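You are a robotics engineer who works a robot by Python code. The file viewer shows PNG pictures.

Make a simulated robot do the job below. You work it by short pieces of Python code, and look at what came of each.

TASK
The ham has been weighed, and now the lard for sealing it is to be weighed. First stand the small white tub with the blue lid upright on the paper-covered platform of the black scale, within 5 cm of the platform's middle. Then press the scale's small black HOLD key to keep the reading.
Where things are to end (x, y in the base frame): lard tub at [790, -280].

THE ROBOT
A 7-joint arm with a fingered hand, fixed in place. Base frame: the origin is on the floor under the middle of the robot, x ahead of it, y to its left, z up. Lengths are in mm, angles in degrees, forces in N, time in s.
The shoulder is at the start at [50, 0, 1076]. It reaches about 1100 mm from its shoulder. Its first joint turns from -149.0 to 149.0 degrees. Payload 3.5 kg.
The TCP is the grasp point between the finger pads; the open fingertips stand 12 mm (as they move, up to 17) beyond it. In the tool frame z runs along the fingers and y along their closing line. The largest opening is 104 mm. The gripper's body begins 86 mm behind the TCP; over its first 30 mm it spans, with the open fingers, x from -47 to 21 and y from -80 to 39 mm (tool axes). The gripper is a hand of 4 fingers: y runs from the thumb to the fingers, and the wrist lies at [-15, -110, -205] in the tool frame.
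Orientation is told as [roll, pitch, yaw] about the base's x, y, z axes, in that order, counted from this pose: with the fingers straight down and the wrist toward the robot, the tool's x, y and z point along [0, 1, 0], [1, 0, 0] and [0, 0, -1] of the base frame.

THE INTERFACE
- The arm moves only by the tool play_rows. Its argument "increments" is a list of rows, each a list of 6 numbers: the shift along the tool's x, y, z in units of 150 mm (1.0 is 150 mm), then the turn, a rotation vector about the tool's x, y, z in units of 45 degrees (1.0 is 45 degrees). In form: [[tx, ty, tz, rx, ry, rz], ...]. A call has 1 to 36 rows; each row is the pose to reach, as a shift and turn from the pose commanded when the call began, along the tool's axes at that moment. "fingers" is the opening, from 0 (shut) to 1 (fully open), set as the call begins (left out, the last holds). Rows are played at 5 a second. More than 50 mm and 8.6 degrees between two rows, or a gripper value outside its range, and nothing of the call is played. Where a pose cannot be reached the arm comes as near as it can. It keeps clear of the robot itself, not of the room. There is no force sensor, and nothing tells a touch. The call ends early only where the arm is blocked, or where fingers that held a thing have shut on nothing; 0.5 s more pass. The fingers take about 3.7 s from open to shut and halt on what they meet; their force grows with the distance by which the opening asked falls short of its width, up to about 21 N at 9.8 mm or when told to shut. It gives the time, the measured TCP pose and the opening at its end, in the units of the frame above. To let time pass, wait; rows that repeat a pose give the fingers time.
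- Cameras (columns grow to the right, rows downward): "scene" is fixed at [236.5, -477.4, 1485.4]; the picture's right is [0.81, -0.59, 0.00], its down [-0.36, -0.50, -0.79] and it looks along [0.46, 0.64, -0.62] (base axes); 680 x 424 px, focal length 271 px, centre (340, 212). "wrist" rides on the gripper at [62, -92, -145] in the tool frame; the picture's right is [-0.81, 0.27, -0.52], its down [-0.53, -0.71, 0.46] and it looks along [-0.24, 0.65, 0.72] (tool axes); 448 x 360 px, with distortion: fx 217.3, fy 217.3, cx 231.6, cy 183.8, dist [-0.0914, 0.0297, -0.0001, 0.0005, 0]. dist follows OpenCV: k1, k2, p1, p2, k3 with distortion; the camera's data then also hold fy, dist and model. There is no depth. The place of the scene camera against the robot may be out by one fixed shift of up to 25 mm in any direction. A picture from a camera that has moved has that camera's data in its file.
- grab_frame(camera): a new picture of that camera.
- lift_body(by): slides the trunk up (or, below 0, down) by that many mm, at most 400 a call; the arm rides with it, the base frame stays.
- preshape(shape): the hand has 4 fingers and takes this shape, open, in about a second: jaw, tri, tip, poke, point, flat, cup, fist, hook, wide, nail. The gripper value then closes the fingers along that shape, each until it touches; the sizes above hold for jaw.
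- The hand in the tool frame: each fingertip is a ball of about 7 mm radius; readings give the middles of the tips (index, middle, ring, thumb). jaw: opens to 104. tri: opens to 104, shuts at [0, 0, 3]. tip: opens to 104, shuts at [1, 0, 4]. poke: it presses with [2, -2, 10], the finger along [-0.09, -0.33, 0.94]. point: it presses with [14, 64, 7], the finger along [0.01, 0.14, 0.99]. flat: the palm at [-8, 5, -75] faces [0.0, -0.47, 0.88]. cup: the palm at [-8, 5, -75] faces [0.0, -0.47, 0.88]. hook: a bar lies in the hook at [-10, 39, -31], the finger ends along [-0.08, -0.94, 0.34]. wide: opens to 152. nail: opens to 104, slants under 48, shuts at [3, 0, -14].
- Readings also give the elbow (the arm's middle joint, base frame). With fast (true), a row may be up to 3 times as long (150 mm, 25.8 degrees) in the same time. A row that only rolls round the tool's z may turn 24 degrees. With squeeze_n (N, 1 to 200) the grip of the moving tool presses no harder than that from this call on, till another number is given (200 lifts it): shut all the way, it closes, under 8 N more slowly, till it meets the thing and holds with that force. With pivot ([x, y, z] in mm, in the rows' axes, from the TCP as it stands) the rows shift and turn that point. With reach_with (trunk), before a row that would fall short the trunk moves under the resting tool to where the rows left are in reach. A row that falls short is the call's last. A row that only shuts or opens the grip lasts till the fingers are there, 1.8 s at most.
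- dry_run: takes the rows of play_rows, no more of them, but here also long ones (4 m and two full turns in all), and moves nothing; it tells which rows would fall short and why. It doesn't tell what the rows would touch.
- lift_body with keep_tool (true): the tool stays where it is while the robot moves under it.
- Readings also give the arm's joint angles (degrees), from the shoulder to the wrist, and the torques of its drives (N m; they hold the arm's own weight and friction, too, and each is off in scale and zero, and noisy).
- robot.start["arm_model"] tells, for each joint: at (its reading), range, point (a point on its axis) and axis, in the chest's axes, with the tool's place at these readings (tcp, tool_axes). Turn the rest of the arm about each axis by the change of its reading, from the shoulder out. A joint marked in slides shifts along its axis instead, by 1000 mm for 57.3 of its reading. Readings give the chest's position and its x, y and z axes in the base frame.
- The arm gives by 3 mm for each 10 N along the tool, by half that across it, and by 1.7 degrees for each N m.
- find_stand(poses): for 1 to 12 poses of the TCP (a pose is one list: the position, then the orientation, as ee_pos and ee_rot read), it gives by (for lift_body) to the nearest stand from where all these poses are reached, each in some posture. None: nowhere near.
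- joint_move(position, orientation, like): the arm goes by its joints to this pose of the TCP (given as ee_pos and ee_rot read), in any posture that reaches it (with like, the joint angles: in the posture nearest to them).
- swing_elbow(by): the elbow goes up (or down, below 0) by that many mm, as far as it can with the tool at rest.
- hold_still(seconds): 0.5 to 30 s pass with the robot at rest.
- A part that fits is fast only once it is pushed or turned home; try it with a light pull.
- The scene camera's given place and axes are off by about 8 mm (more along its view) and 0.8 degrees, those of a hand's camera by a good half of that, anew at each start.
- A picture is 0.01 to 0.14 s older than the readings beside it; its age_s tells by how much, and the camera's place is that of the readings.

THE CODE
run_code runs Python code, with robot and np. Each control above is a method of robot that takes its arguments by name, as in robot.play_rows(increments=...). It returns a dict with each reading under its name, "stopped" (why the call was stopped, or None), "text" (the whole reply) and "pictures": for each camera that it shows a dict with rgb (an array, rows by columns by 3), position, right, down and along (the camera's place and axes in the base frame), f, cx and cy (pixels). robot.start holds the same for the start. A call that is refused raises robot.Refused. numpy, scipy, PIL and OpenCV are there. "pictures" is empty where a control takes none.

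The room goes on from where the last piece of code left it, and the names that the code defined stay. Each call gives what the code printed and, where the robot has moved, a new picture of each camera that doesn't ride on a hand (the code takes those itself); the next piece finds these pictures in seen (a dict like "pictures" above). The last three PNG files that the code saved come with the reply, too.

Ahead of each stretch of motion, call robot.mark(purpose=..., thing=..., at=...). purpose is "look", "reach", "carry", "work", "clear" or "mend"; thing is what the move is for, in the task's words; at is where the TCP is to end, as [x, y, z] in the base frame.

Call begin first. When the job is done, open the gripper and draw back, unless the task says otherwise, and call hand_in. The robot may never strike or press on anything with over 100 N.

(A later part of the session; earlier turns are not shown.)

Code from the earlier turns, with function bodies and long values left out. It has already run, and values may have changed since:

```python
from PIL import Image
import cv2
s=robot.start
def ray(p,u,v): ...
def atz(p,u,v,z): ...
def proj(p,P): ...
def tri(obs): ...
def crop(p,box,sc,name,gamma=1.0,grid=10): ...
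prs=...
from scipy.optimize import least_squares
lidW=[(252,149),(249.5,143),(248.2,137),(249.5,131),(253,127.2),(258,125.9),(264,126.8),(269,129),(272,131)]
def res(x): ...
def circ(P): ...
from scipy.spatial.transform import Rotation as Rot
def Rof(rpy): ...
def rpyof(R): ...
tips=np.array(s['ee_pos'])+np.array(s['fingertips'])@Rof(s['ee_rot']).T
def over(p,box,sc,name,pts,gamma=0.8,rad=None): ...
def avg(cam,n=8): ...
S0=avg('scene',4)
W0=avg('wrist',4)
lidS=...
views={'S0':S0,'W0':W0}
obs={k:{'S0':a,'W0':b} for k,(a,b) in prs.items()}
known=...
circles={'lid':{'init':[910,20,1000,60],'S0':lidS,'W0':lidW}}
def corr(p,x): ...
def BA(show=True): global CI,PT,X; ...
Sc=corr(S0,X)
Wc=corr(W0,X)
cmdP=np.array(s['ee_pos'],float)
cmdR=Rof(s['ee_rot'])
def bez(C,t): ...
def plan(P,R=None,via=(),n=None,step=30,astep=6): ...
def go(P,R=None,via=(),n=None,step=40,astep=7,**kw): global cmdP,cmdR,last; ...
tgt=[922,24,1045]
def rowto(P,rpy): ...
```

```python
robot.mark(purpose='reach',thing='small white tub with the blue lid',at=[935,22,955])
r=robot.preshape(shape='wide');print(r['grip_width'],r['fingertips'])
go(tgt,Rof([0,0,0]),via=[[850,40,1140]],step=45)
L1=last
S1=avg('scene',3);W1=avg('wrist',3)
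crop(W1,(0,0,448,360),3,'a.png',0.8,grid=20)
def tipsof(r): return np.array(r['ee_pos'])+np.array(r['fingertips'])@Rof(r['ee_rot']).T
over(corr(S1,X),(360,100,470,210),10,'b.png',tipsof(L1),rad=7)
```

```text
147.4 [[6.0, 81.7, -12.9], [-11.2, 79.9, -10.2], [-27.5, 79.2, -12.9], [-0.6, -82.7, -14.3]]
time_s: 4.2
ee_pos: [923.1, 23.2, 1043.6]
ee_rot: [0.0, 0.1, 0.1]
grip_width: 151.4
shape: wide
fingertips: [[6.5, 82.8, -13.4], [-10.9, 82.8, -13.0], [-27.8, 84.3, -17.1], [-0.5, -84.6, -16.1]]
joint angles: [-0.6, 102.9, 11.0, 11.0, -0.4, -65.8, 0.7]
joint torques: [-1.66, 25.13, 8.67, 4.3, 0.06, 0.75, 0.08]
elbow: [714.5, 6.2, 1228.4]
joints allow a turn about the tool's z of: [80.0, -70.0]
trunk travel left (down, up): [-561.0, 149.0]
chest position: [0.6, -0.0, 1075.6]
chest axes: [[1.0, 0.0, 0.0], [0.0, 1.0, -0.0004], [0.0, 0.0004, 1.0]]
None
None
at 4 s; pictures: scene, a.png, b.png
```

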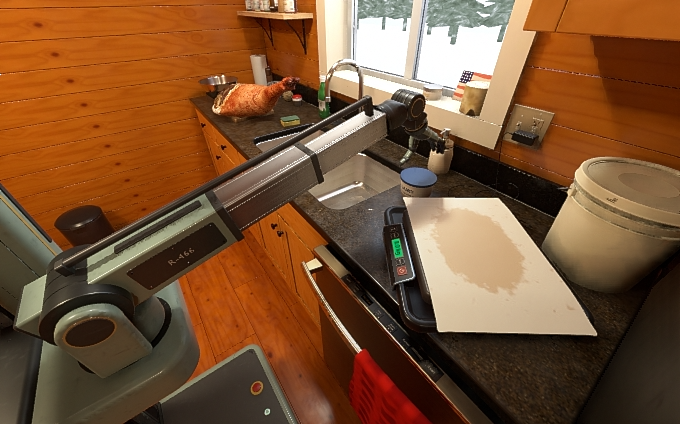

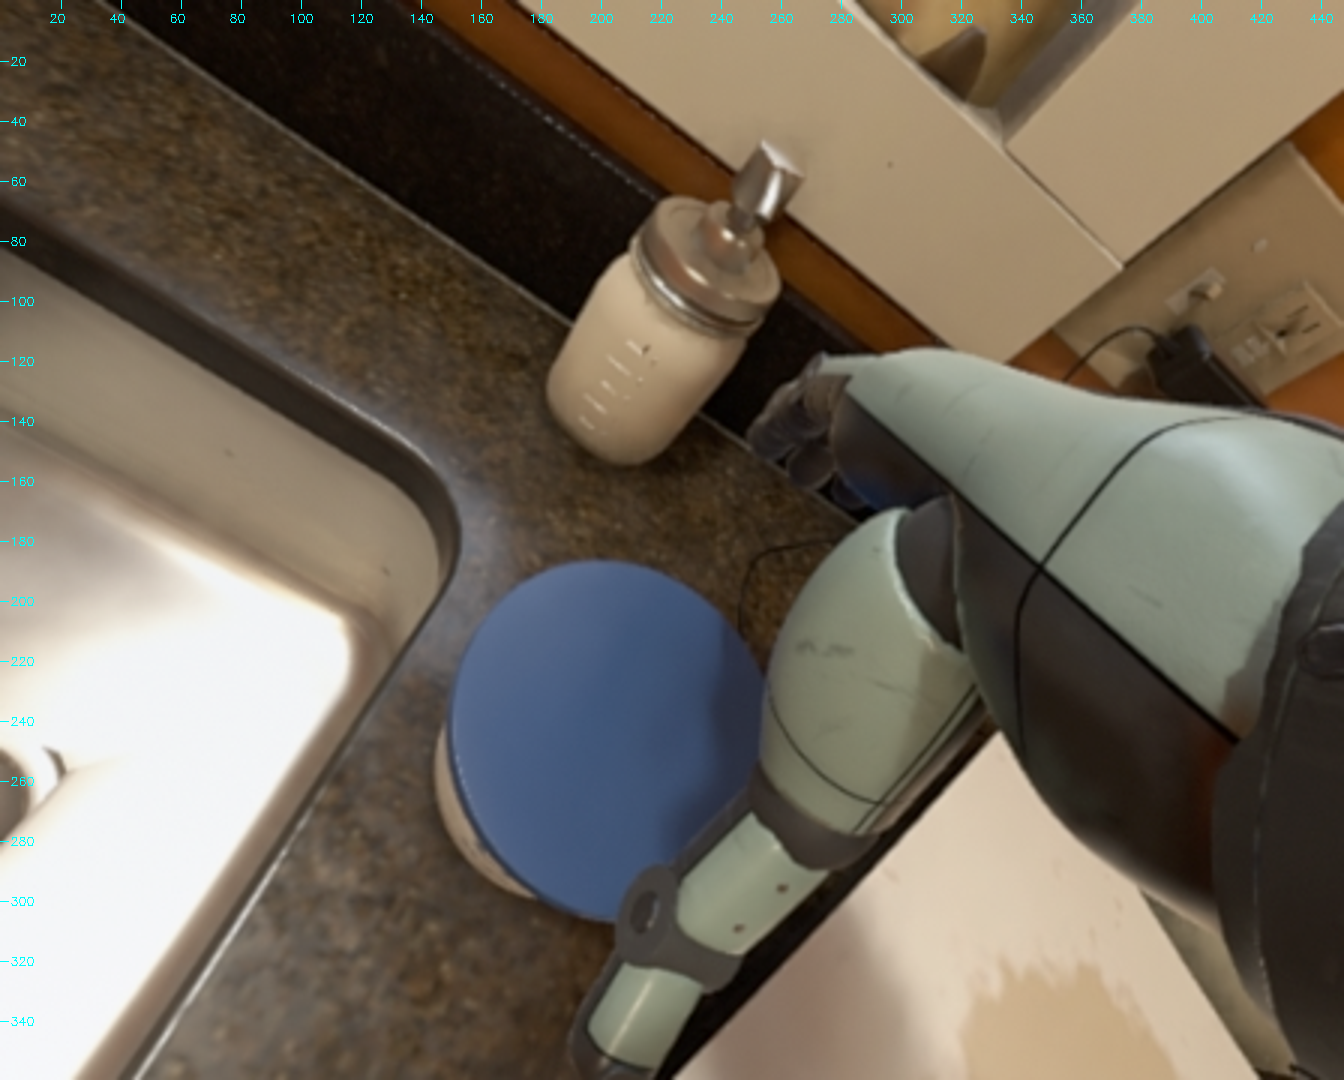

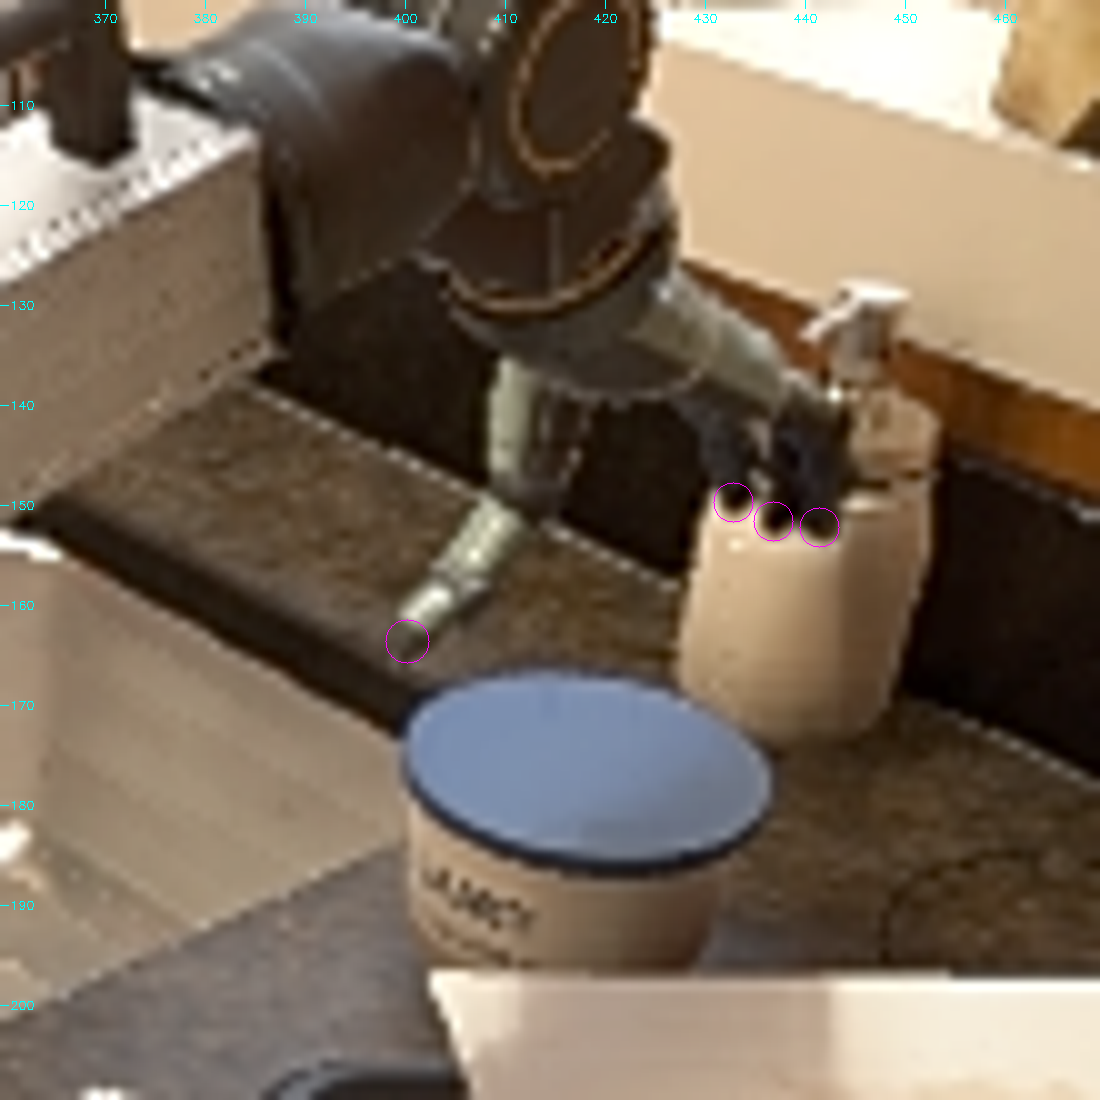

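```python
views['W1']=W1
def f3(x,y): return (x/3-.5,y/3-.5)
a=W1['rgb'].astype(float);bl=cv2.GaussianBlur(a[...,2]-a[...,0],(0,0),0.5)
from scipy.ndimage import map_coordinates
c0=np.array(f3(608,738));L=[]
for ang in list(range(-165,-25,12))+[92,102]:
    d=np.array([np.cos(np.radians(ang)),np.sin(np.radians(ang))]);rs=np.arange(35,75,.1)
    v=map_coordinates(bl,[c0[1]+rs*d[1],c0[0]+rs*d[0]],order=3);g=np.gradient(v);L.append(tuple(c0+d*rs[g.argmin()]))
L+= [f3(453,722),f3(460,780),f3(480,830)]
circles['lid']['W1']=L
obs['wi']['W1']=f3(1005,147);obs['otl']['W1']=f3(1291,141);obs['scr1']['W1']=f3(1260,245);obs['notch']['W1']=f3(980,27)
t1=tipsof(L1)
known+=[('S0',t1[3],(400.2,163.3),.7),('S0',t1[0],(432.8,149),.7),('S0',t1[1],(436.8,151),.7),('S0',t1[2],(441.1,151.6),.7)]
BA()
c=CI['lid']
def ring(c,z,r,n=48): return [[c[0]+r*np.cos(t),c[1]+r*np.sin(t),z] for t in np.linspace(0,2*np.pi,n,endpoint=False)]
pts=ring(c,c[2],c[3])+ring(c,PT['speck'][2],52)
over(corr(W1,X),(130,170,290,320),7,'a.png',pts)
over(corr(W0,X),(220,110,300,190),10,'b.png',pts)
over(corr(S1,X),(390,155,450,210),15,'c.png',pts)
```

```text
cam [ 4.87  9.93 -2.28 -0.79 -0.28  0.04  1.02  1.47  5.69 -0.15  0.35  0.38] [4.53 4.25 4.57 0.29 0.31 0.17 0.76 0.73 1.52 0.11 0.13 0.21] cost 13.49939335246982
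power [ 600.9 -230.9  960.9] [1.4 2.3 2.3]
k3 [ 618.2 -209.   960.3] [1.4 2.2 2.2]
k2 [ 675.4 -132.3  960.1] [1.5 1.8 2. ]
k1 [ 689.6 -113.7  959.5] [1.5 1.7 2. ]
d_fl [ 658.6 -136.6  956.2] [1.4 1.8 2. ]
d_bl [ 675.  -149.9  962.8] [1.5 1.8 2. ]
d_br [ 635.8 -203.7  962.9] [1.4 2.1 2.2]
d_fr [ 619.  -190.7  956.5] [1.4 2.1 2.2]
speck [738.3  37.8 913.3] [1.7 1.4 2.1]
wc [1184.   -88.6 1053.3] [3.3 1.5 1.9]
wi [1184.1   -2.9 1136.9] [2.8 1.2 1.3]
otr [1200.1 -208.6 1208.5] [3.1 1.7 1.7]
otl [1197.5  -95.3 1208.1] [2.2 1.5 1.3]
scr1 [1198.2 -128.9 1179.8] [2.2 1.5 1.3]
scr2 [1198.4 -176.1 1198.8] [3.1 1.7 1.7]
notch [1189.9   38.8 1160. ] [3.  1.1 1.2]
lid [932.   14.4 986.4  61.7] [1.1 0.8 1.3 0.4]
at 4 s; pictures: a.png, b.png, c.png
```

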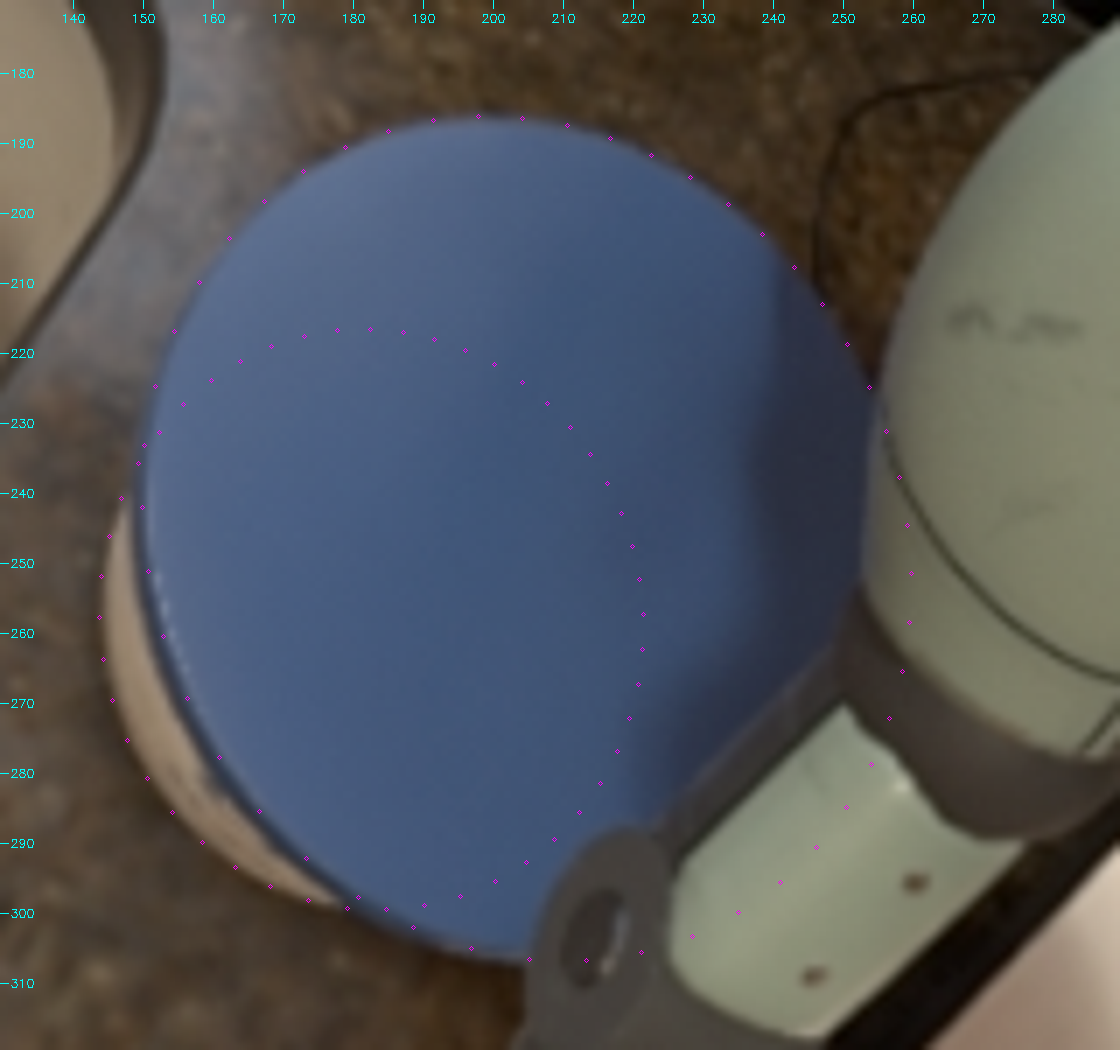

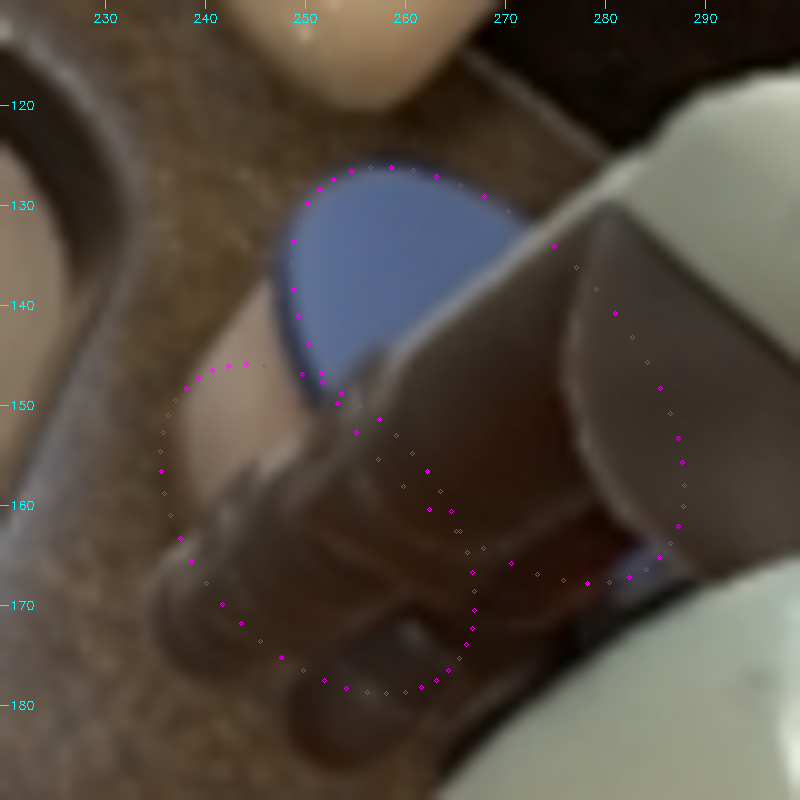

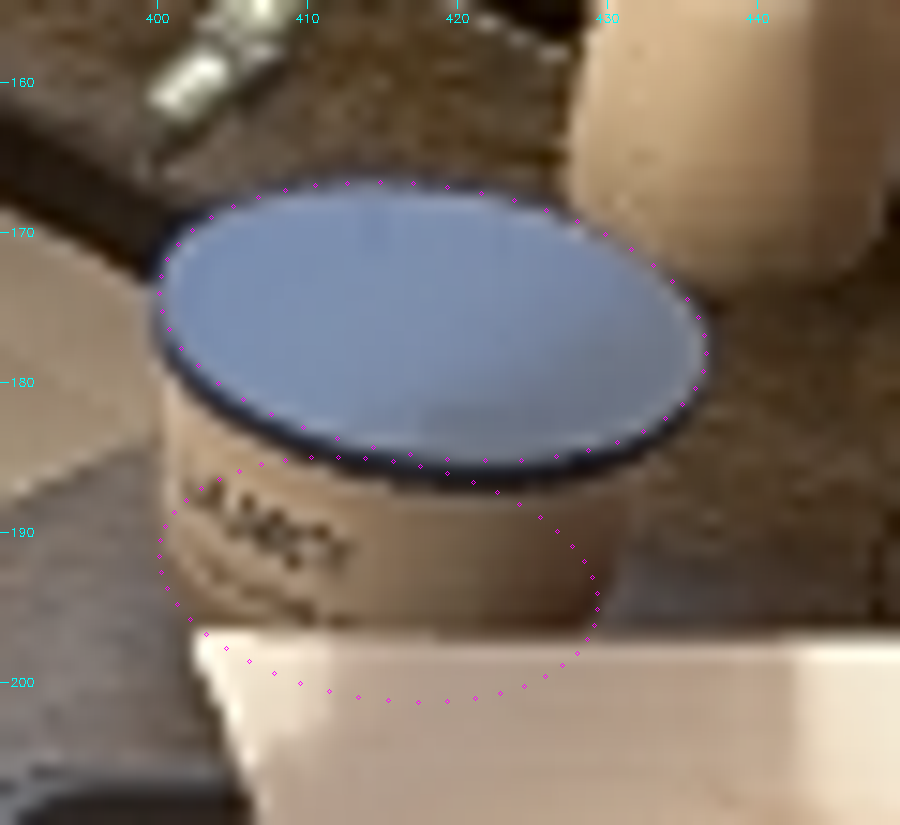

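```python
Sc=corr(S0,X)
def intool(p,u,v,r,x=0):
    o,d=ray(p,u,v);R=Rof(r['ee_rot']);o=R.T@(o-np.array(r['ee_pos']));d=R.T@d
    return (o+d*(x-o[0])/d[0]).round(1)
for n,uv in dict(base=(300,122),mcp=(299.5,135.5),ip=(297.5,148.5),tip=(296.4,156.6)).items(): print('jaw thumb',n,intool(Sc,*uv,s))
for n,uv in dict(mcp=(412,149),ip=(405,158),tip=(400.2,163.3)).items(): print('wide thumb',n,intool(Sc,*uv,L1))
for uv in [(320.5,125),(323,132),(326.5,138),(329.5,145)]: print('jaw index inner',intool(Sc,*uv,s,8))
for n,uv in dict(mcp=f3(760,795),ip=f3(668,870),tip=f3(618,910)).items(): print('jaw thumb W',n,intool(corr(W0,X),*uv,s))
for n,uv in dict(mcp=f3(800,830),ip=f3(675,945),tip=f3(612,1045)).items(): print('wide thumb W',n,intool(corr(W1,X),*uv,L1))
Wc1=corr(W1,X);Wc0=corr(W0,X)
for z in (965,970,975,980,985,990):
    A=atz(Sc,402.5,196.6,z);B=atz(Sc,498.5,197.5,z);D=atz(Sc,437.5,331.3,z)
    def dist(P,A,B): t=(B-A)/np.linalg.norm(B-A);return round(float(np.cross(t,P-A)[2]),1)
    print(z,[dist(atz(Wc1,*f3(*q),z),A,B) for q in[(995,735),(675,1075)]],[dist(atz(Wc0,*q,z),A,D) for q in[(306,248),(359,335.5)]])
crop(S0,(270,90,380,180),10,'a.png',0.6)
crop(S1,(370,185,610,345),5,'b.png',0.7)
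```

```text
jaw thumb base [  0.  -40.  -86.8]
jaw thumb mcp [  0.  -45.1 -52.8]
jaw thumb ip [  0.  -54.7 -19.5]
jaw thumb tip [  0.  -60.5   2.2]
wide thumb mcp [  0.  -38.5 -52.2]
wide thumb ip [  0.  -65.3 -29. ]
wide thumb tip [ -0.  -84.3 -16.3]
jaw index inner [  8.   24.6 -62. ]
jaw index inner [  8.   31.6 -40.8]
jaw index inner [  8.   42.3 -20.8]
jaw index inner [ 8.  51.8  2.9]
jaw thumb W mcp [  0.  -42.9 -42. ]
jaw thumb W ip [  0.  -53.6 -14.8]
jaw thumb W tip [  0.  -60.6   3. ]
wide thumb W mcp [  0.  -50.  -56.8]
wide thumb W ip [  0.  -66.3 -27.3]
wide thumb W tip [  0.  -82.7 -14.5]
965 [-6.7, -4.9] [12.8, 17.7]
970 [2.7, 4.4] [8.4, 13.2]
975 [12.0, 13.7] [4.0, 8.8]
980 [21.3, 23.0] [-0.4, 4.3]
985 [30.7, 32.3] [-4.8, -0.1]
990 [40.0, 41.6] [-9.1, -4.6]
at 4 s; pictures: a.png, b.png
```

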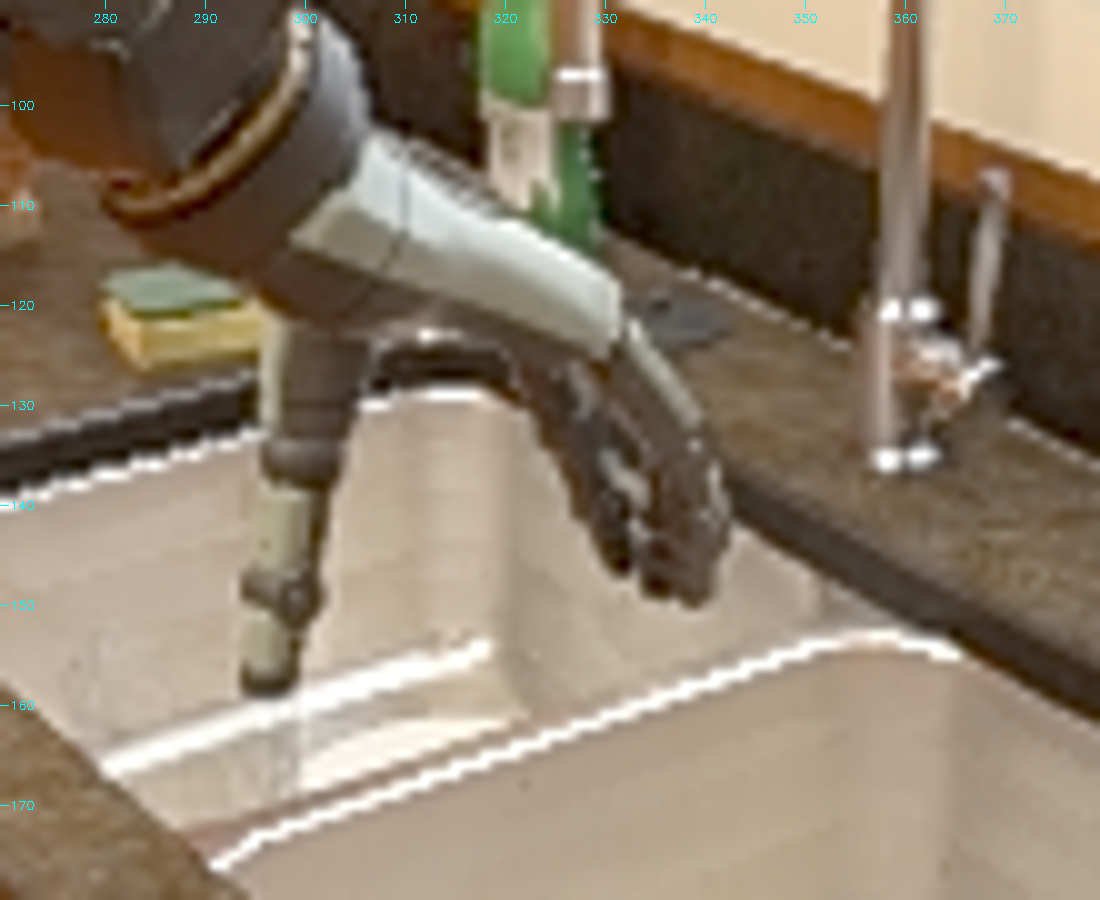

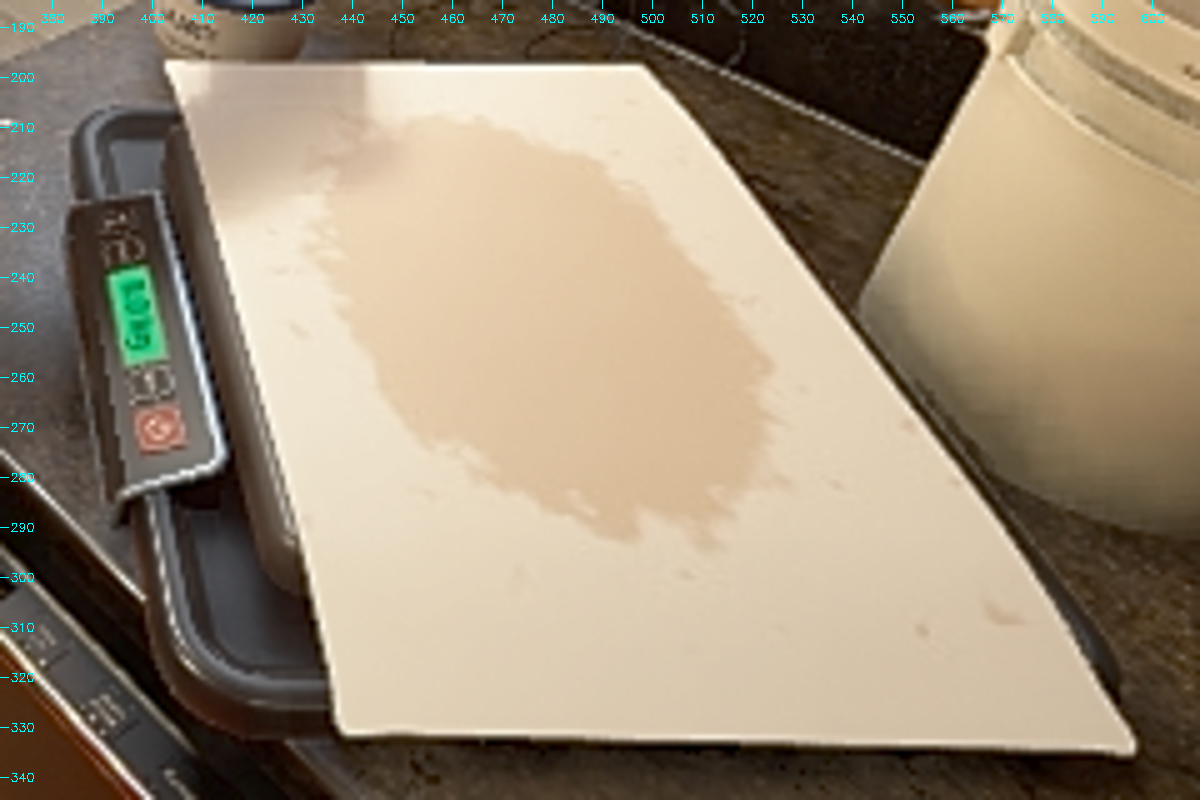

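```python
cmdP=np.array(L1['ee_pos'],float)
robot.mark(purpose='reach',thing='small white tub with the blue lid',at=[932,19.5,976])
go([932,19.5,976],via=[[932,19.5,1020]],n=6)
L2=last
last=robot.play_rows(increments=[[0]*6],fingers=0.0);print(last['text']);L3=last
S3=avg('scene',3);W3=avg('wrist',3)
crop(W3,(0,0,448,360),3,'a.png',0.7,grid=20)
over(corr(S3,X),(380,130,460,210),14,'b.png',tipsof(L3),0.7,rad=7)
```

```text
time_s: 6.1
ee_pos: [933.7, 19.2, 976.6]
ee_rot: [0.0, 0.1, 0.1]
grip_width: 151.4
shape: wide
fingertips: [[6.5, 82.8, -13.4], [-10.9, 82.8, -13.0], [-27.8, 84.3, -17.1], [-0.5, -84.6, -16.1]]
joint angles: [-0.3, 97.9, 10.9, 10.9, -0.3, -60.9, 0.4]
joint torques: [-1.25, 25.03, 6.15, 2.2, 0.09, 0.7, 0.09]
elbow: [722.8, 5.4, 1168.7]
joints allow a turn about the tool's z of: [80.0, -70.0]
trunk travel left (down, up): [-561.0, 149.0]
chest position: [0.6, -0.0, 1075.6]
chest axes: [[1.0, 0.0, 0.0], [0.0, 1.0, -0.0004], [0.0, 0.0004, 1.0]]
time_s: 8.3
ee_pos: [931.4, 18.9, 977.6]
ee_rot: [0.1, 0.3, 0.1]
grip_width: 116.2
shape: wide
fingertips: [[5.9, 64.3, -1.0], [-10.9, 63.4, 2.0], [-27.9, 60.8, -0.3], [1.4, -68.4, -2.8]]
joint angles: [-0.3, 98.0, 10.9, 10.9, -0.1, -61.3, 0.2]
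joint torques: [-1.33, 23.42, 6.92, 3.53, 0.03, 0.9, 0.1]
elbow: [722.8, 5.7, 1169.9]
joints allow a turn about the tool's z of: [80.0, -70.0]
trunk travel left (down, up): [-561.0, 149.0]
chest position: [0.2, 0.1, 1075.6]
chest axes: [[1.0, 0.0, 0.0003], [0.0, 1.0, -0.0004], [-0.0003, 0.0004, 1.0]]
None
None
at 8 s; pictures: scene, a.png, b.png
```

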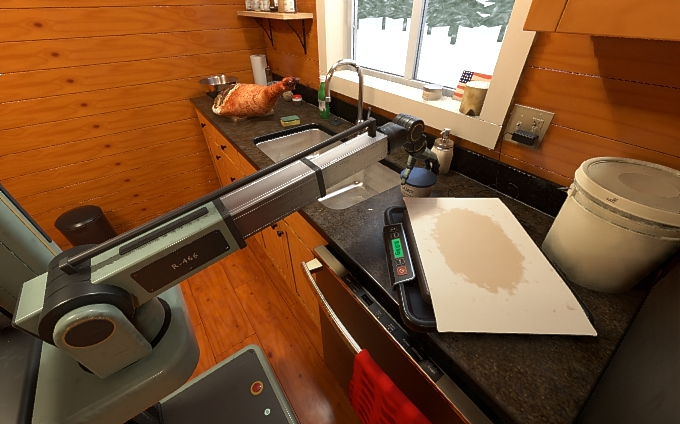

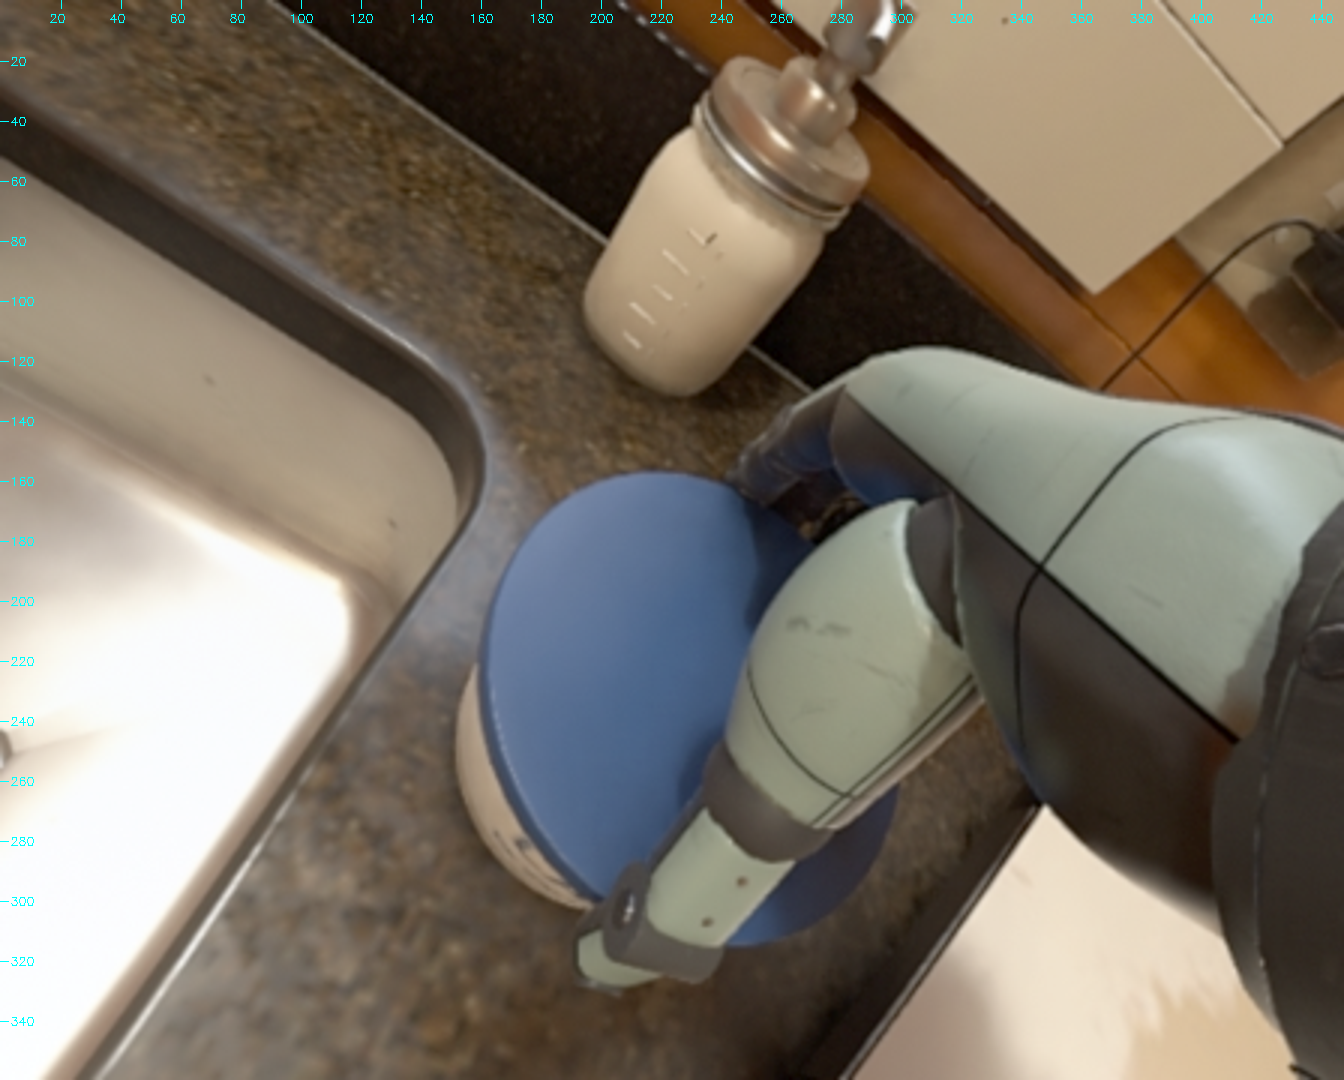

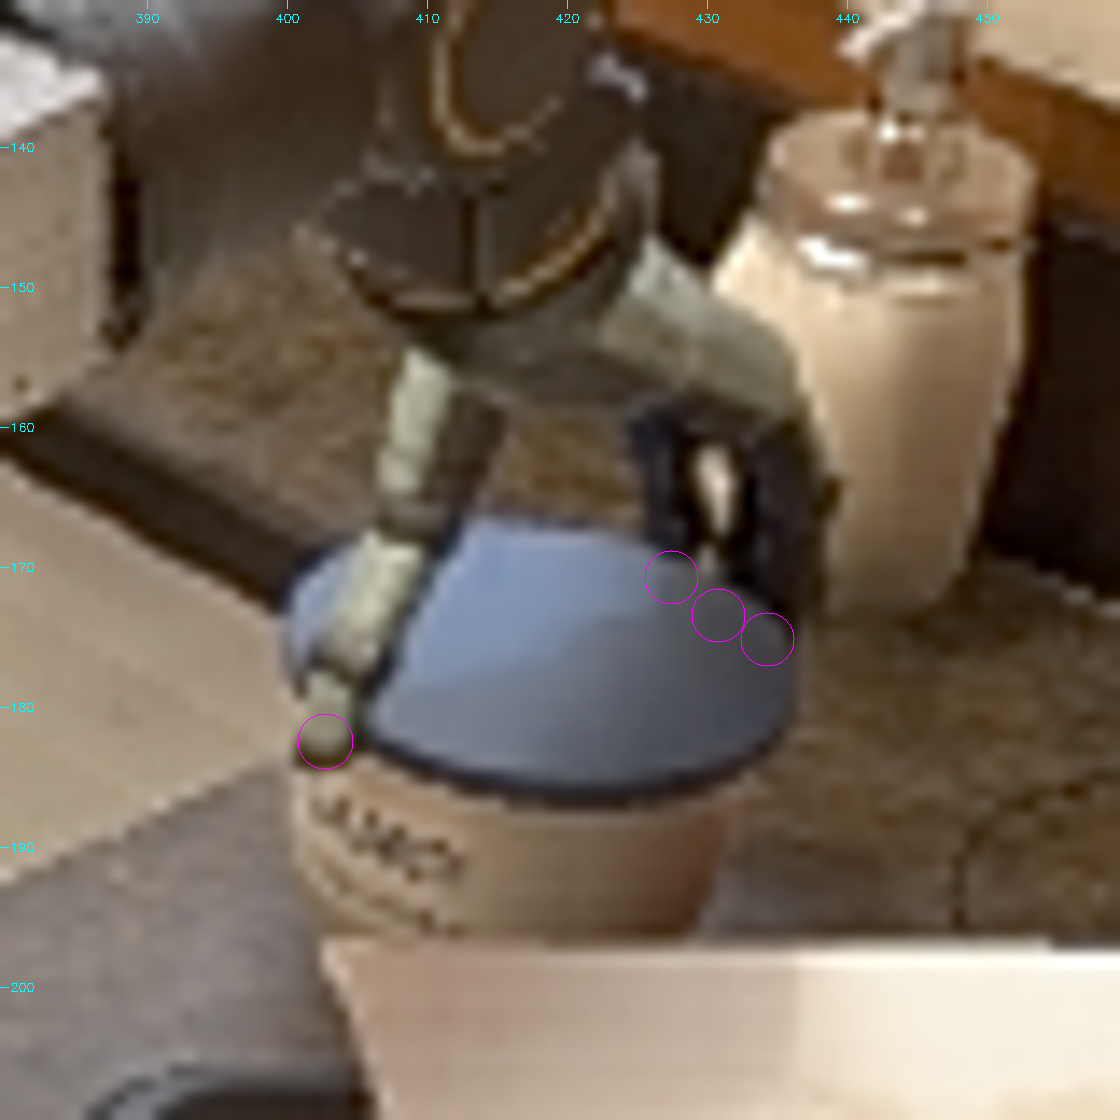

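```python
print(tri([(Sc,428.7,250.5),(Wc0,338.5,285.5)]))
robot.mark(purpose='carry',thing='small white tub with the blue lid',at=[790,-275,1046])
go([932,19.5,998],n=3)
L4=last
S4=avg('scene',3);W4=avg('wrist',3)
Image.fromarray(np.hstack([crop(W3,(140,140,310,340),4,'t.png',0.7),crop(W4,(140,140,310,340),4,'t.png',0.7)])).save('a.png')
over(corr(S4,X),(380,130,460,210),14,'b.png',tipsof(L4),0.7,rad=7)
import os;os.remove('t.png')
```

```text
(array([ 689.6, -236.2,  978.1]), [0.5, 0.5])
time_s: 9.4
ee_pos: [933.4, 18.9, 997.5]
ee_rot: [0.0, 0.0, 0.0]
grip_width: 114.5
shape: wide
fingertips: [[5.7, 64.5, -1.0], [-10.9, 63.4, 2.0], [-27.9, 60.8, -0.3], [1.2, -68.3, -2.1]]
joint angles: [-0.3, 99.5, 11.0, 11.0, -0.2, -62.5, 0.4]
joint torques: [-1.83, 29.34, 7.77, 3.79, 0.06, 1.17, 0.14]
elbow: [720.4, 4.0, 1189.3]
joints allow a turn about the tool's z of: [80.0, -70.0]
trunk travel left (down, up): [-561.0, 149.0]
chest position: [-0.2, 0.9, 1074.7]
chest axes: [[1.0, 0.0, -0.0004], [0.0, 1.0, -0.0004], [0.0004, 0.0004, 1.0]]
None
None
at 9 s; pictures: scene, a.png, b.png
```

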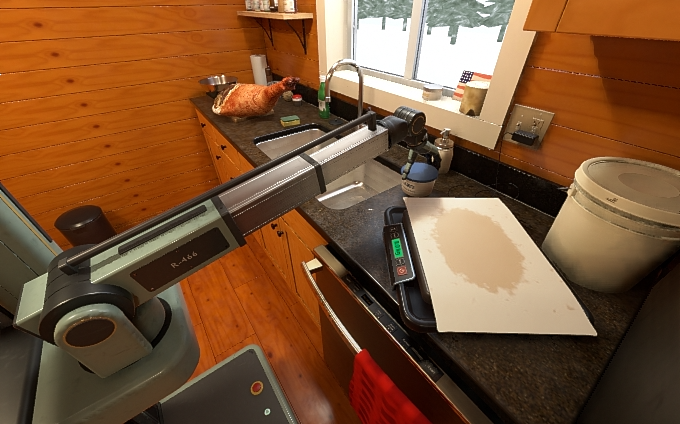

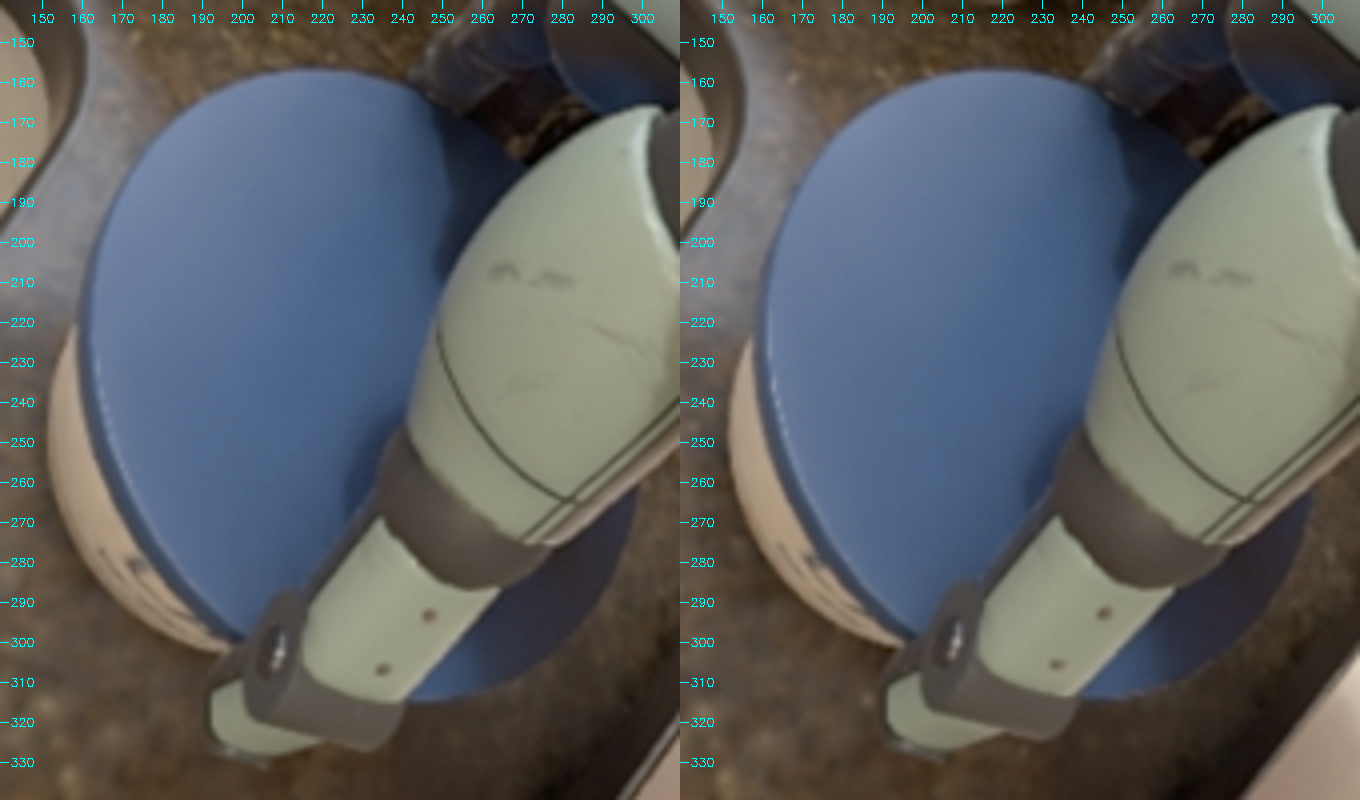

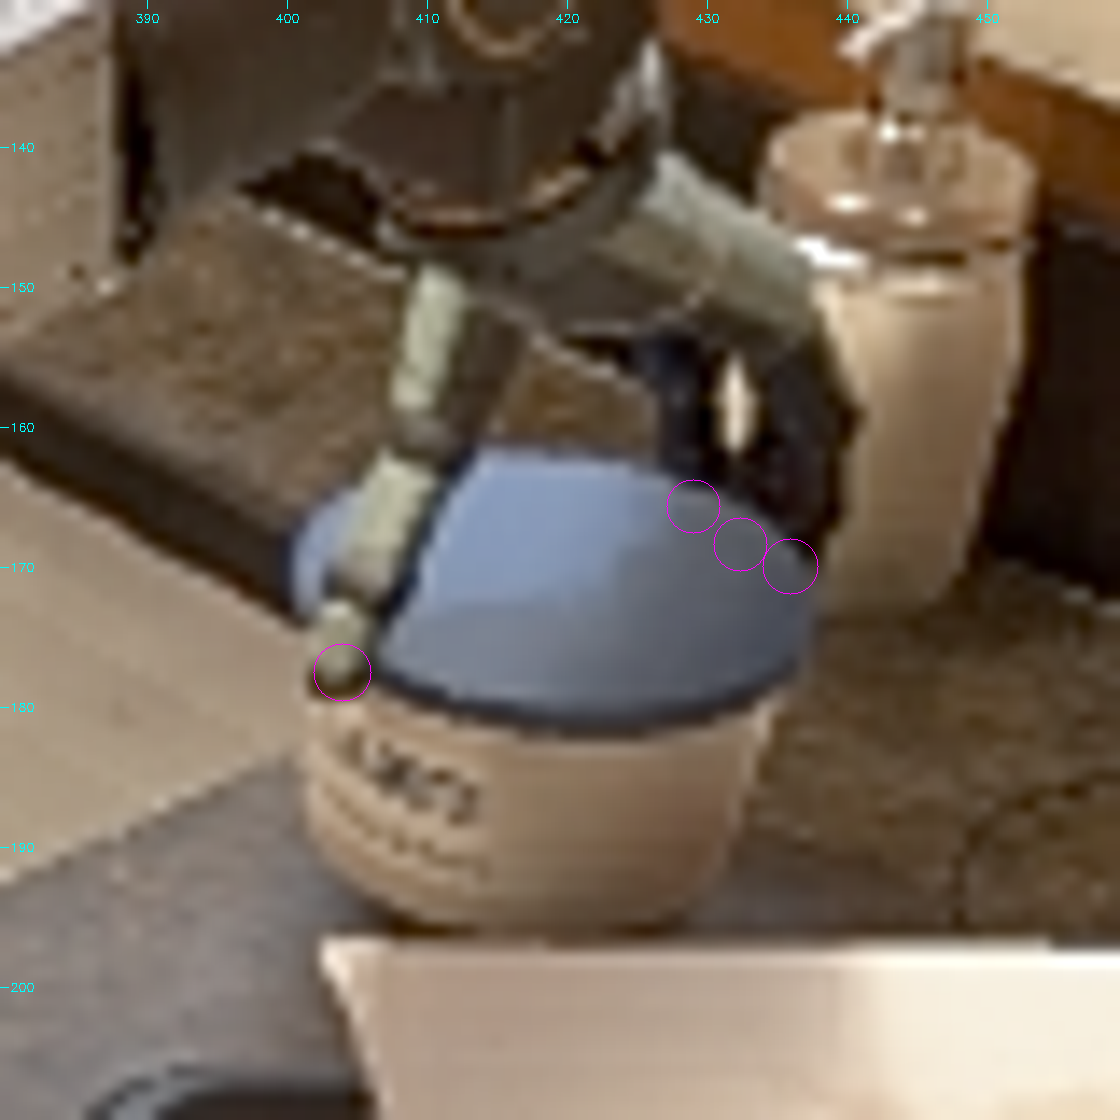

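```python
go([792,-276,1057],Rof([0,0,-18]),via=[[932,19.5,1095],[932,19.5,1095],[792,-276,1095]],n=16)
L5=last
S5=avg('scene',3);W5=avg('wrist',3)
crop(W5,(0,0,448,360),3,'a.png',1.3,grid=20)
crop(S5,(400,170,560,310),8,'b.png',1.3)
```

```text
time_s: 13.0
ee_pos: [792.4, -277.3, 1059.2]
ee_rot: [0.2, 0.0, -18.1]
grip_width: 113.6
shape: wide
fingertips: [[7.2, 62.3, 0.1], [-10.6, 62.5, 2.6], [-26.7, 59.3, 1.6], [0.2, -70.3, -2.9]]
joint angles: [22.2, 105.5, 8.8, 8.8, 2.8, -68.5, -4.1]
joint torques: [-1.77, 25.17, 12.42, 6.89, 0.15, 1.34, 0.12]
elbow: [592.5, -220.1, 1237.8]
joints allow a turn about the tool's z of: [110.0, -60.0]
trunk travel left (down, up): [-561.0, 149.0]
chest position: [-0.6, 0.4, 1074.7]
chest axes: [[1.0, 0.0, -0.0001], [0.0, 1.0, 0.0001], [0.0001, -0.0001, 1.0]]
None
None
at 13 s; pictures: scene, a.png, b.png
```

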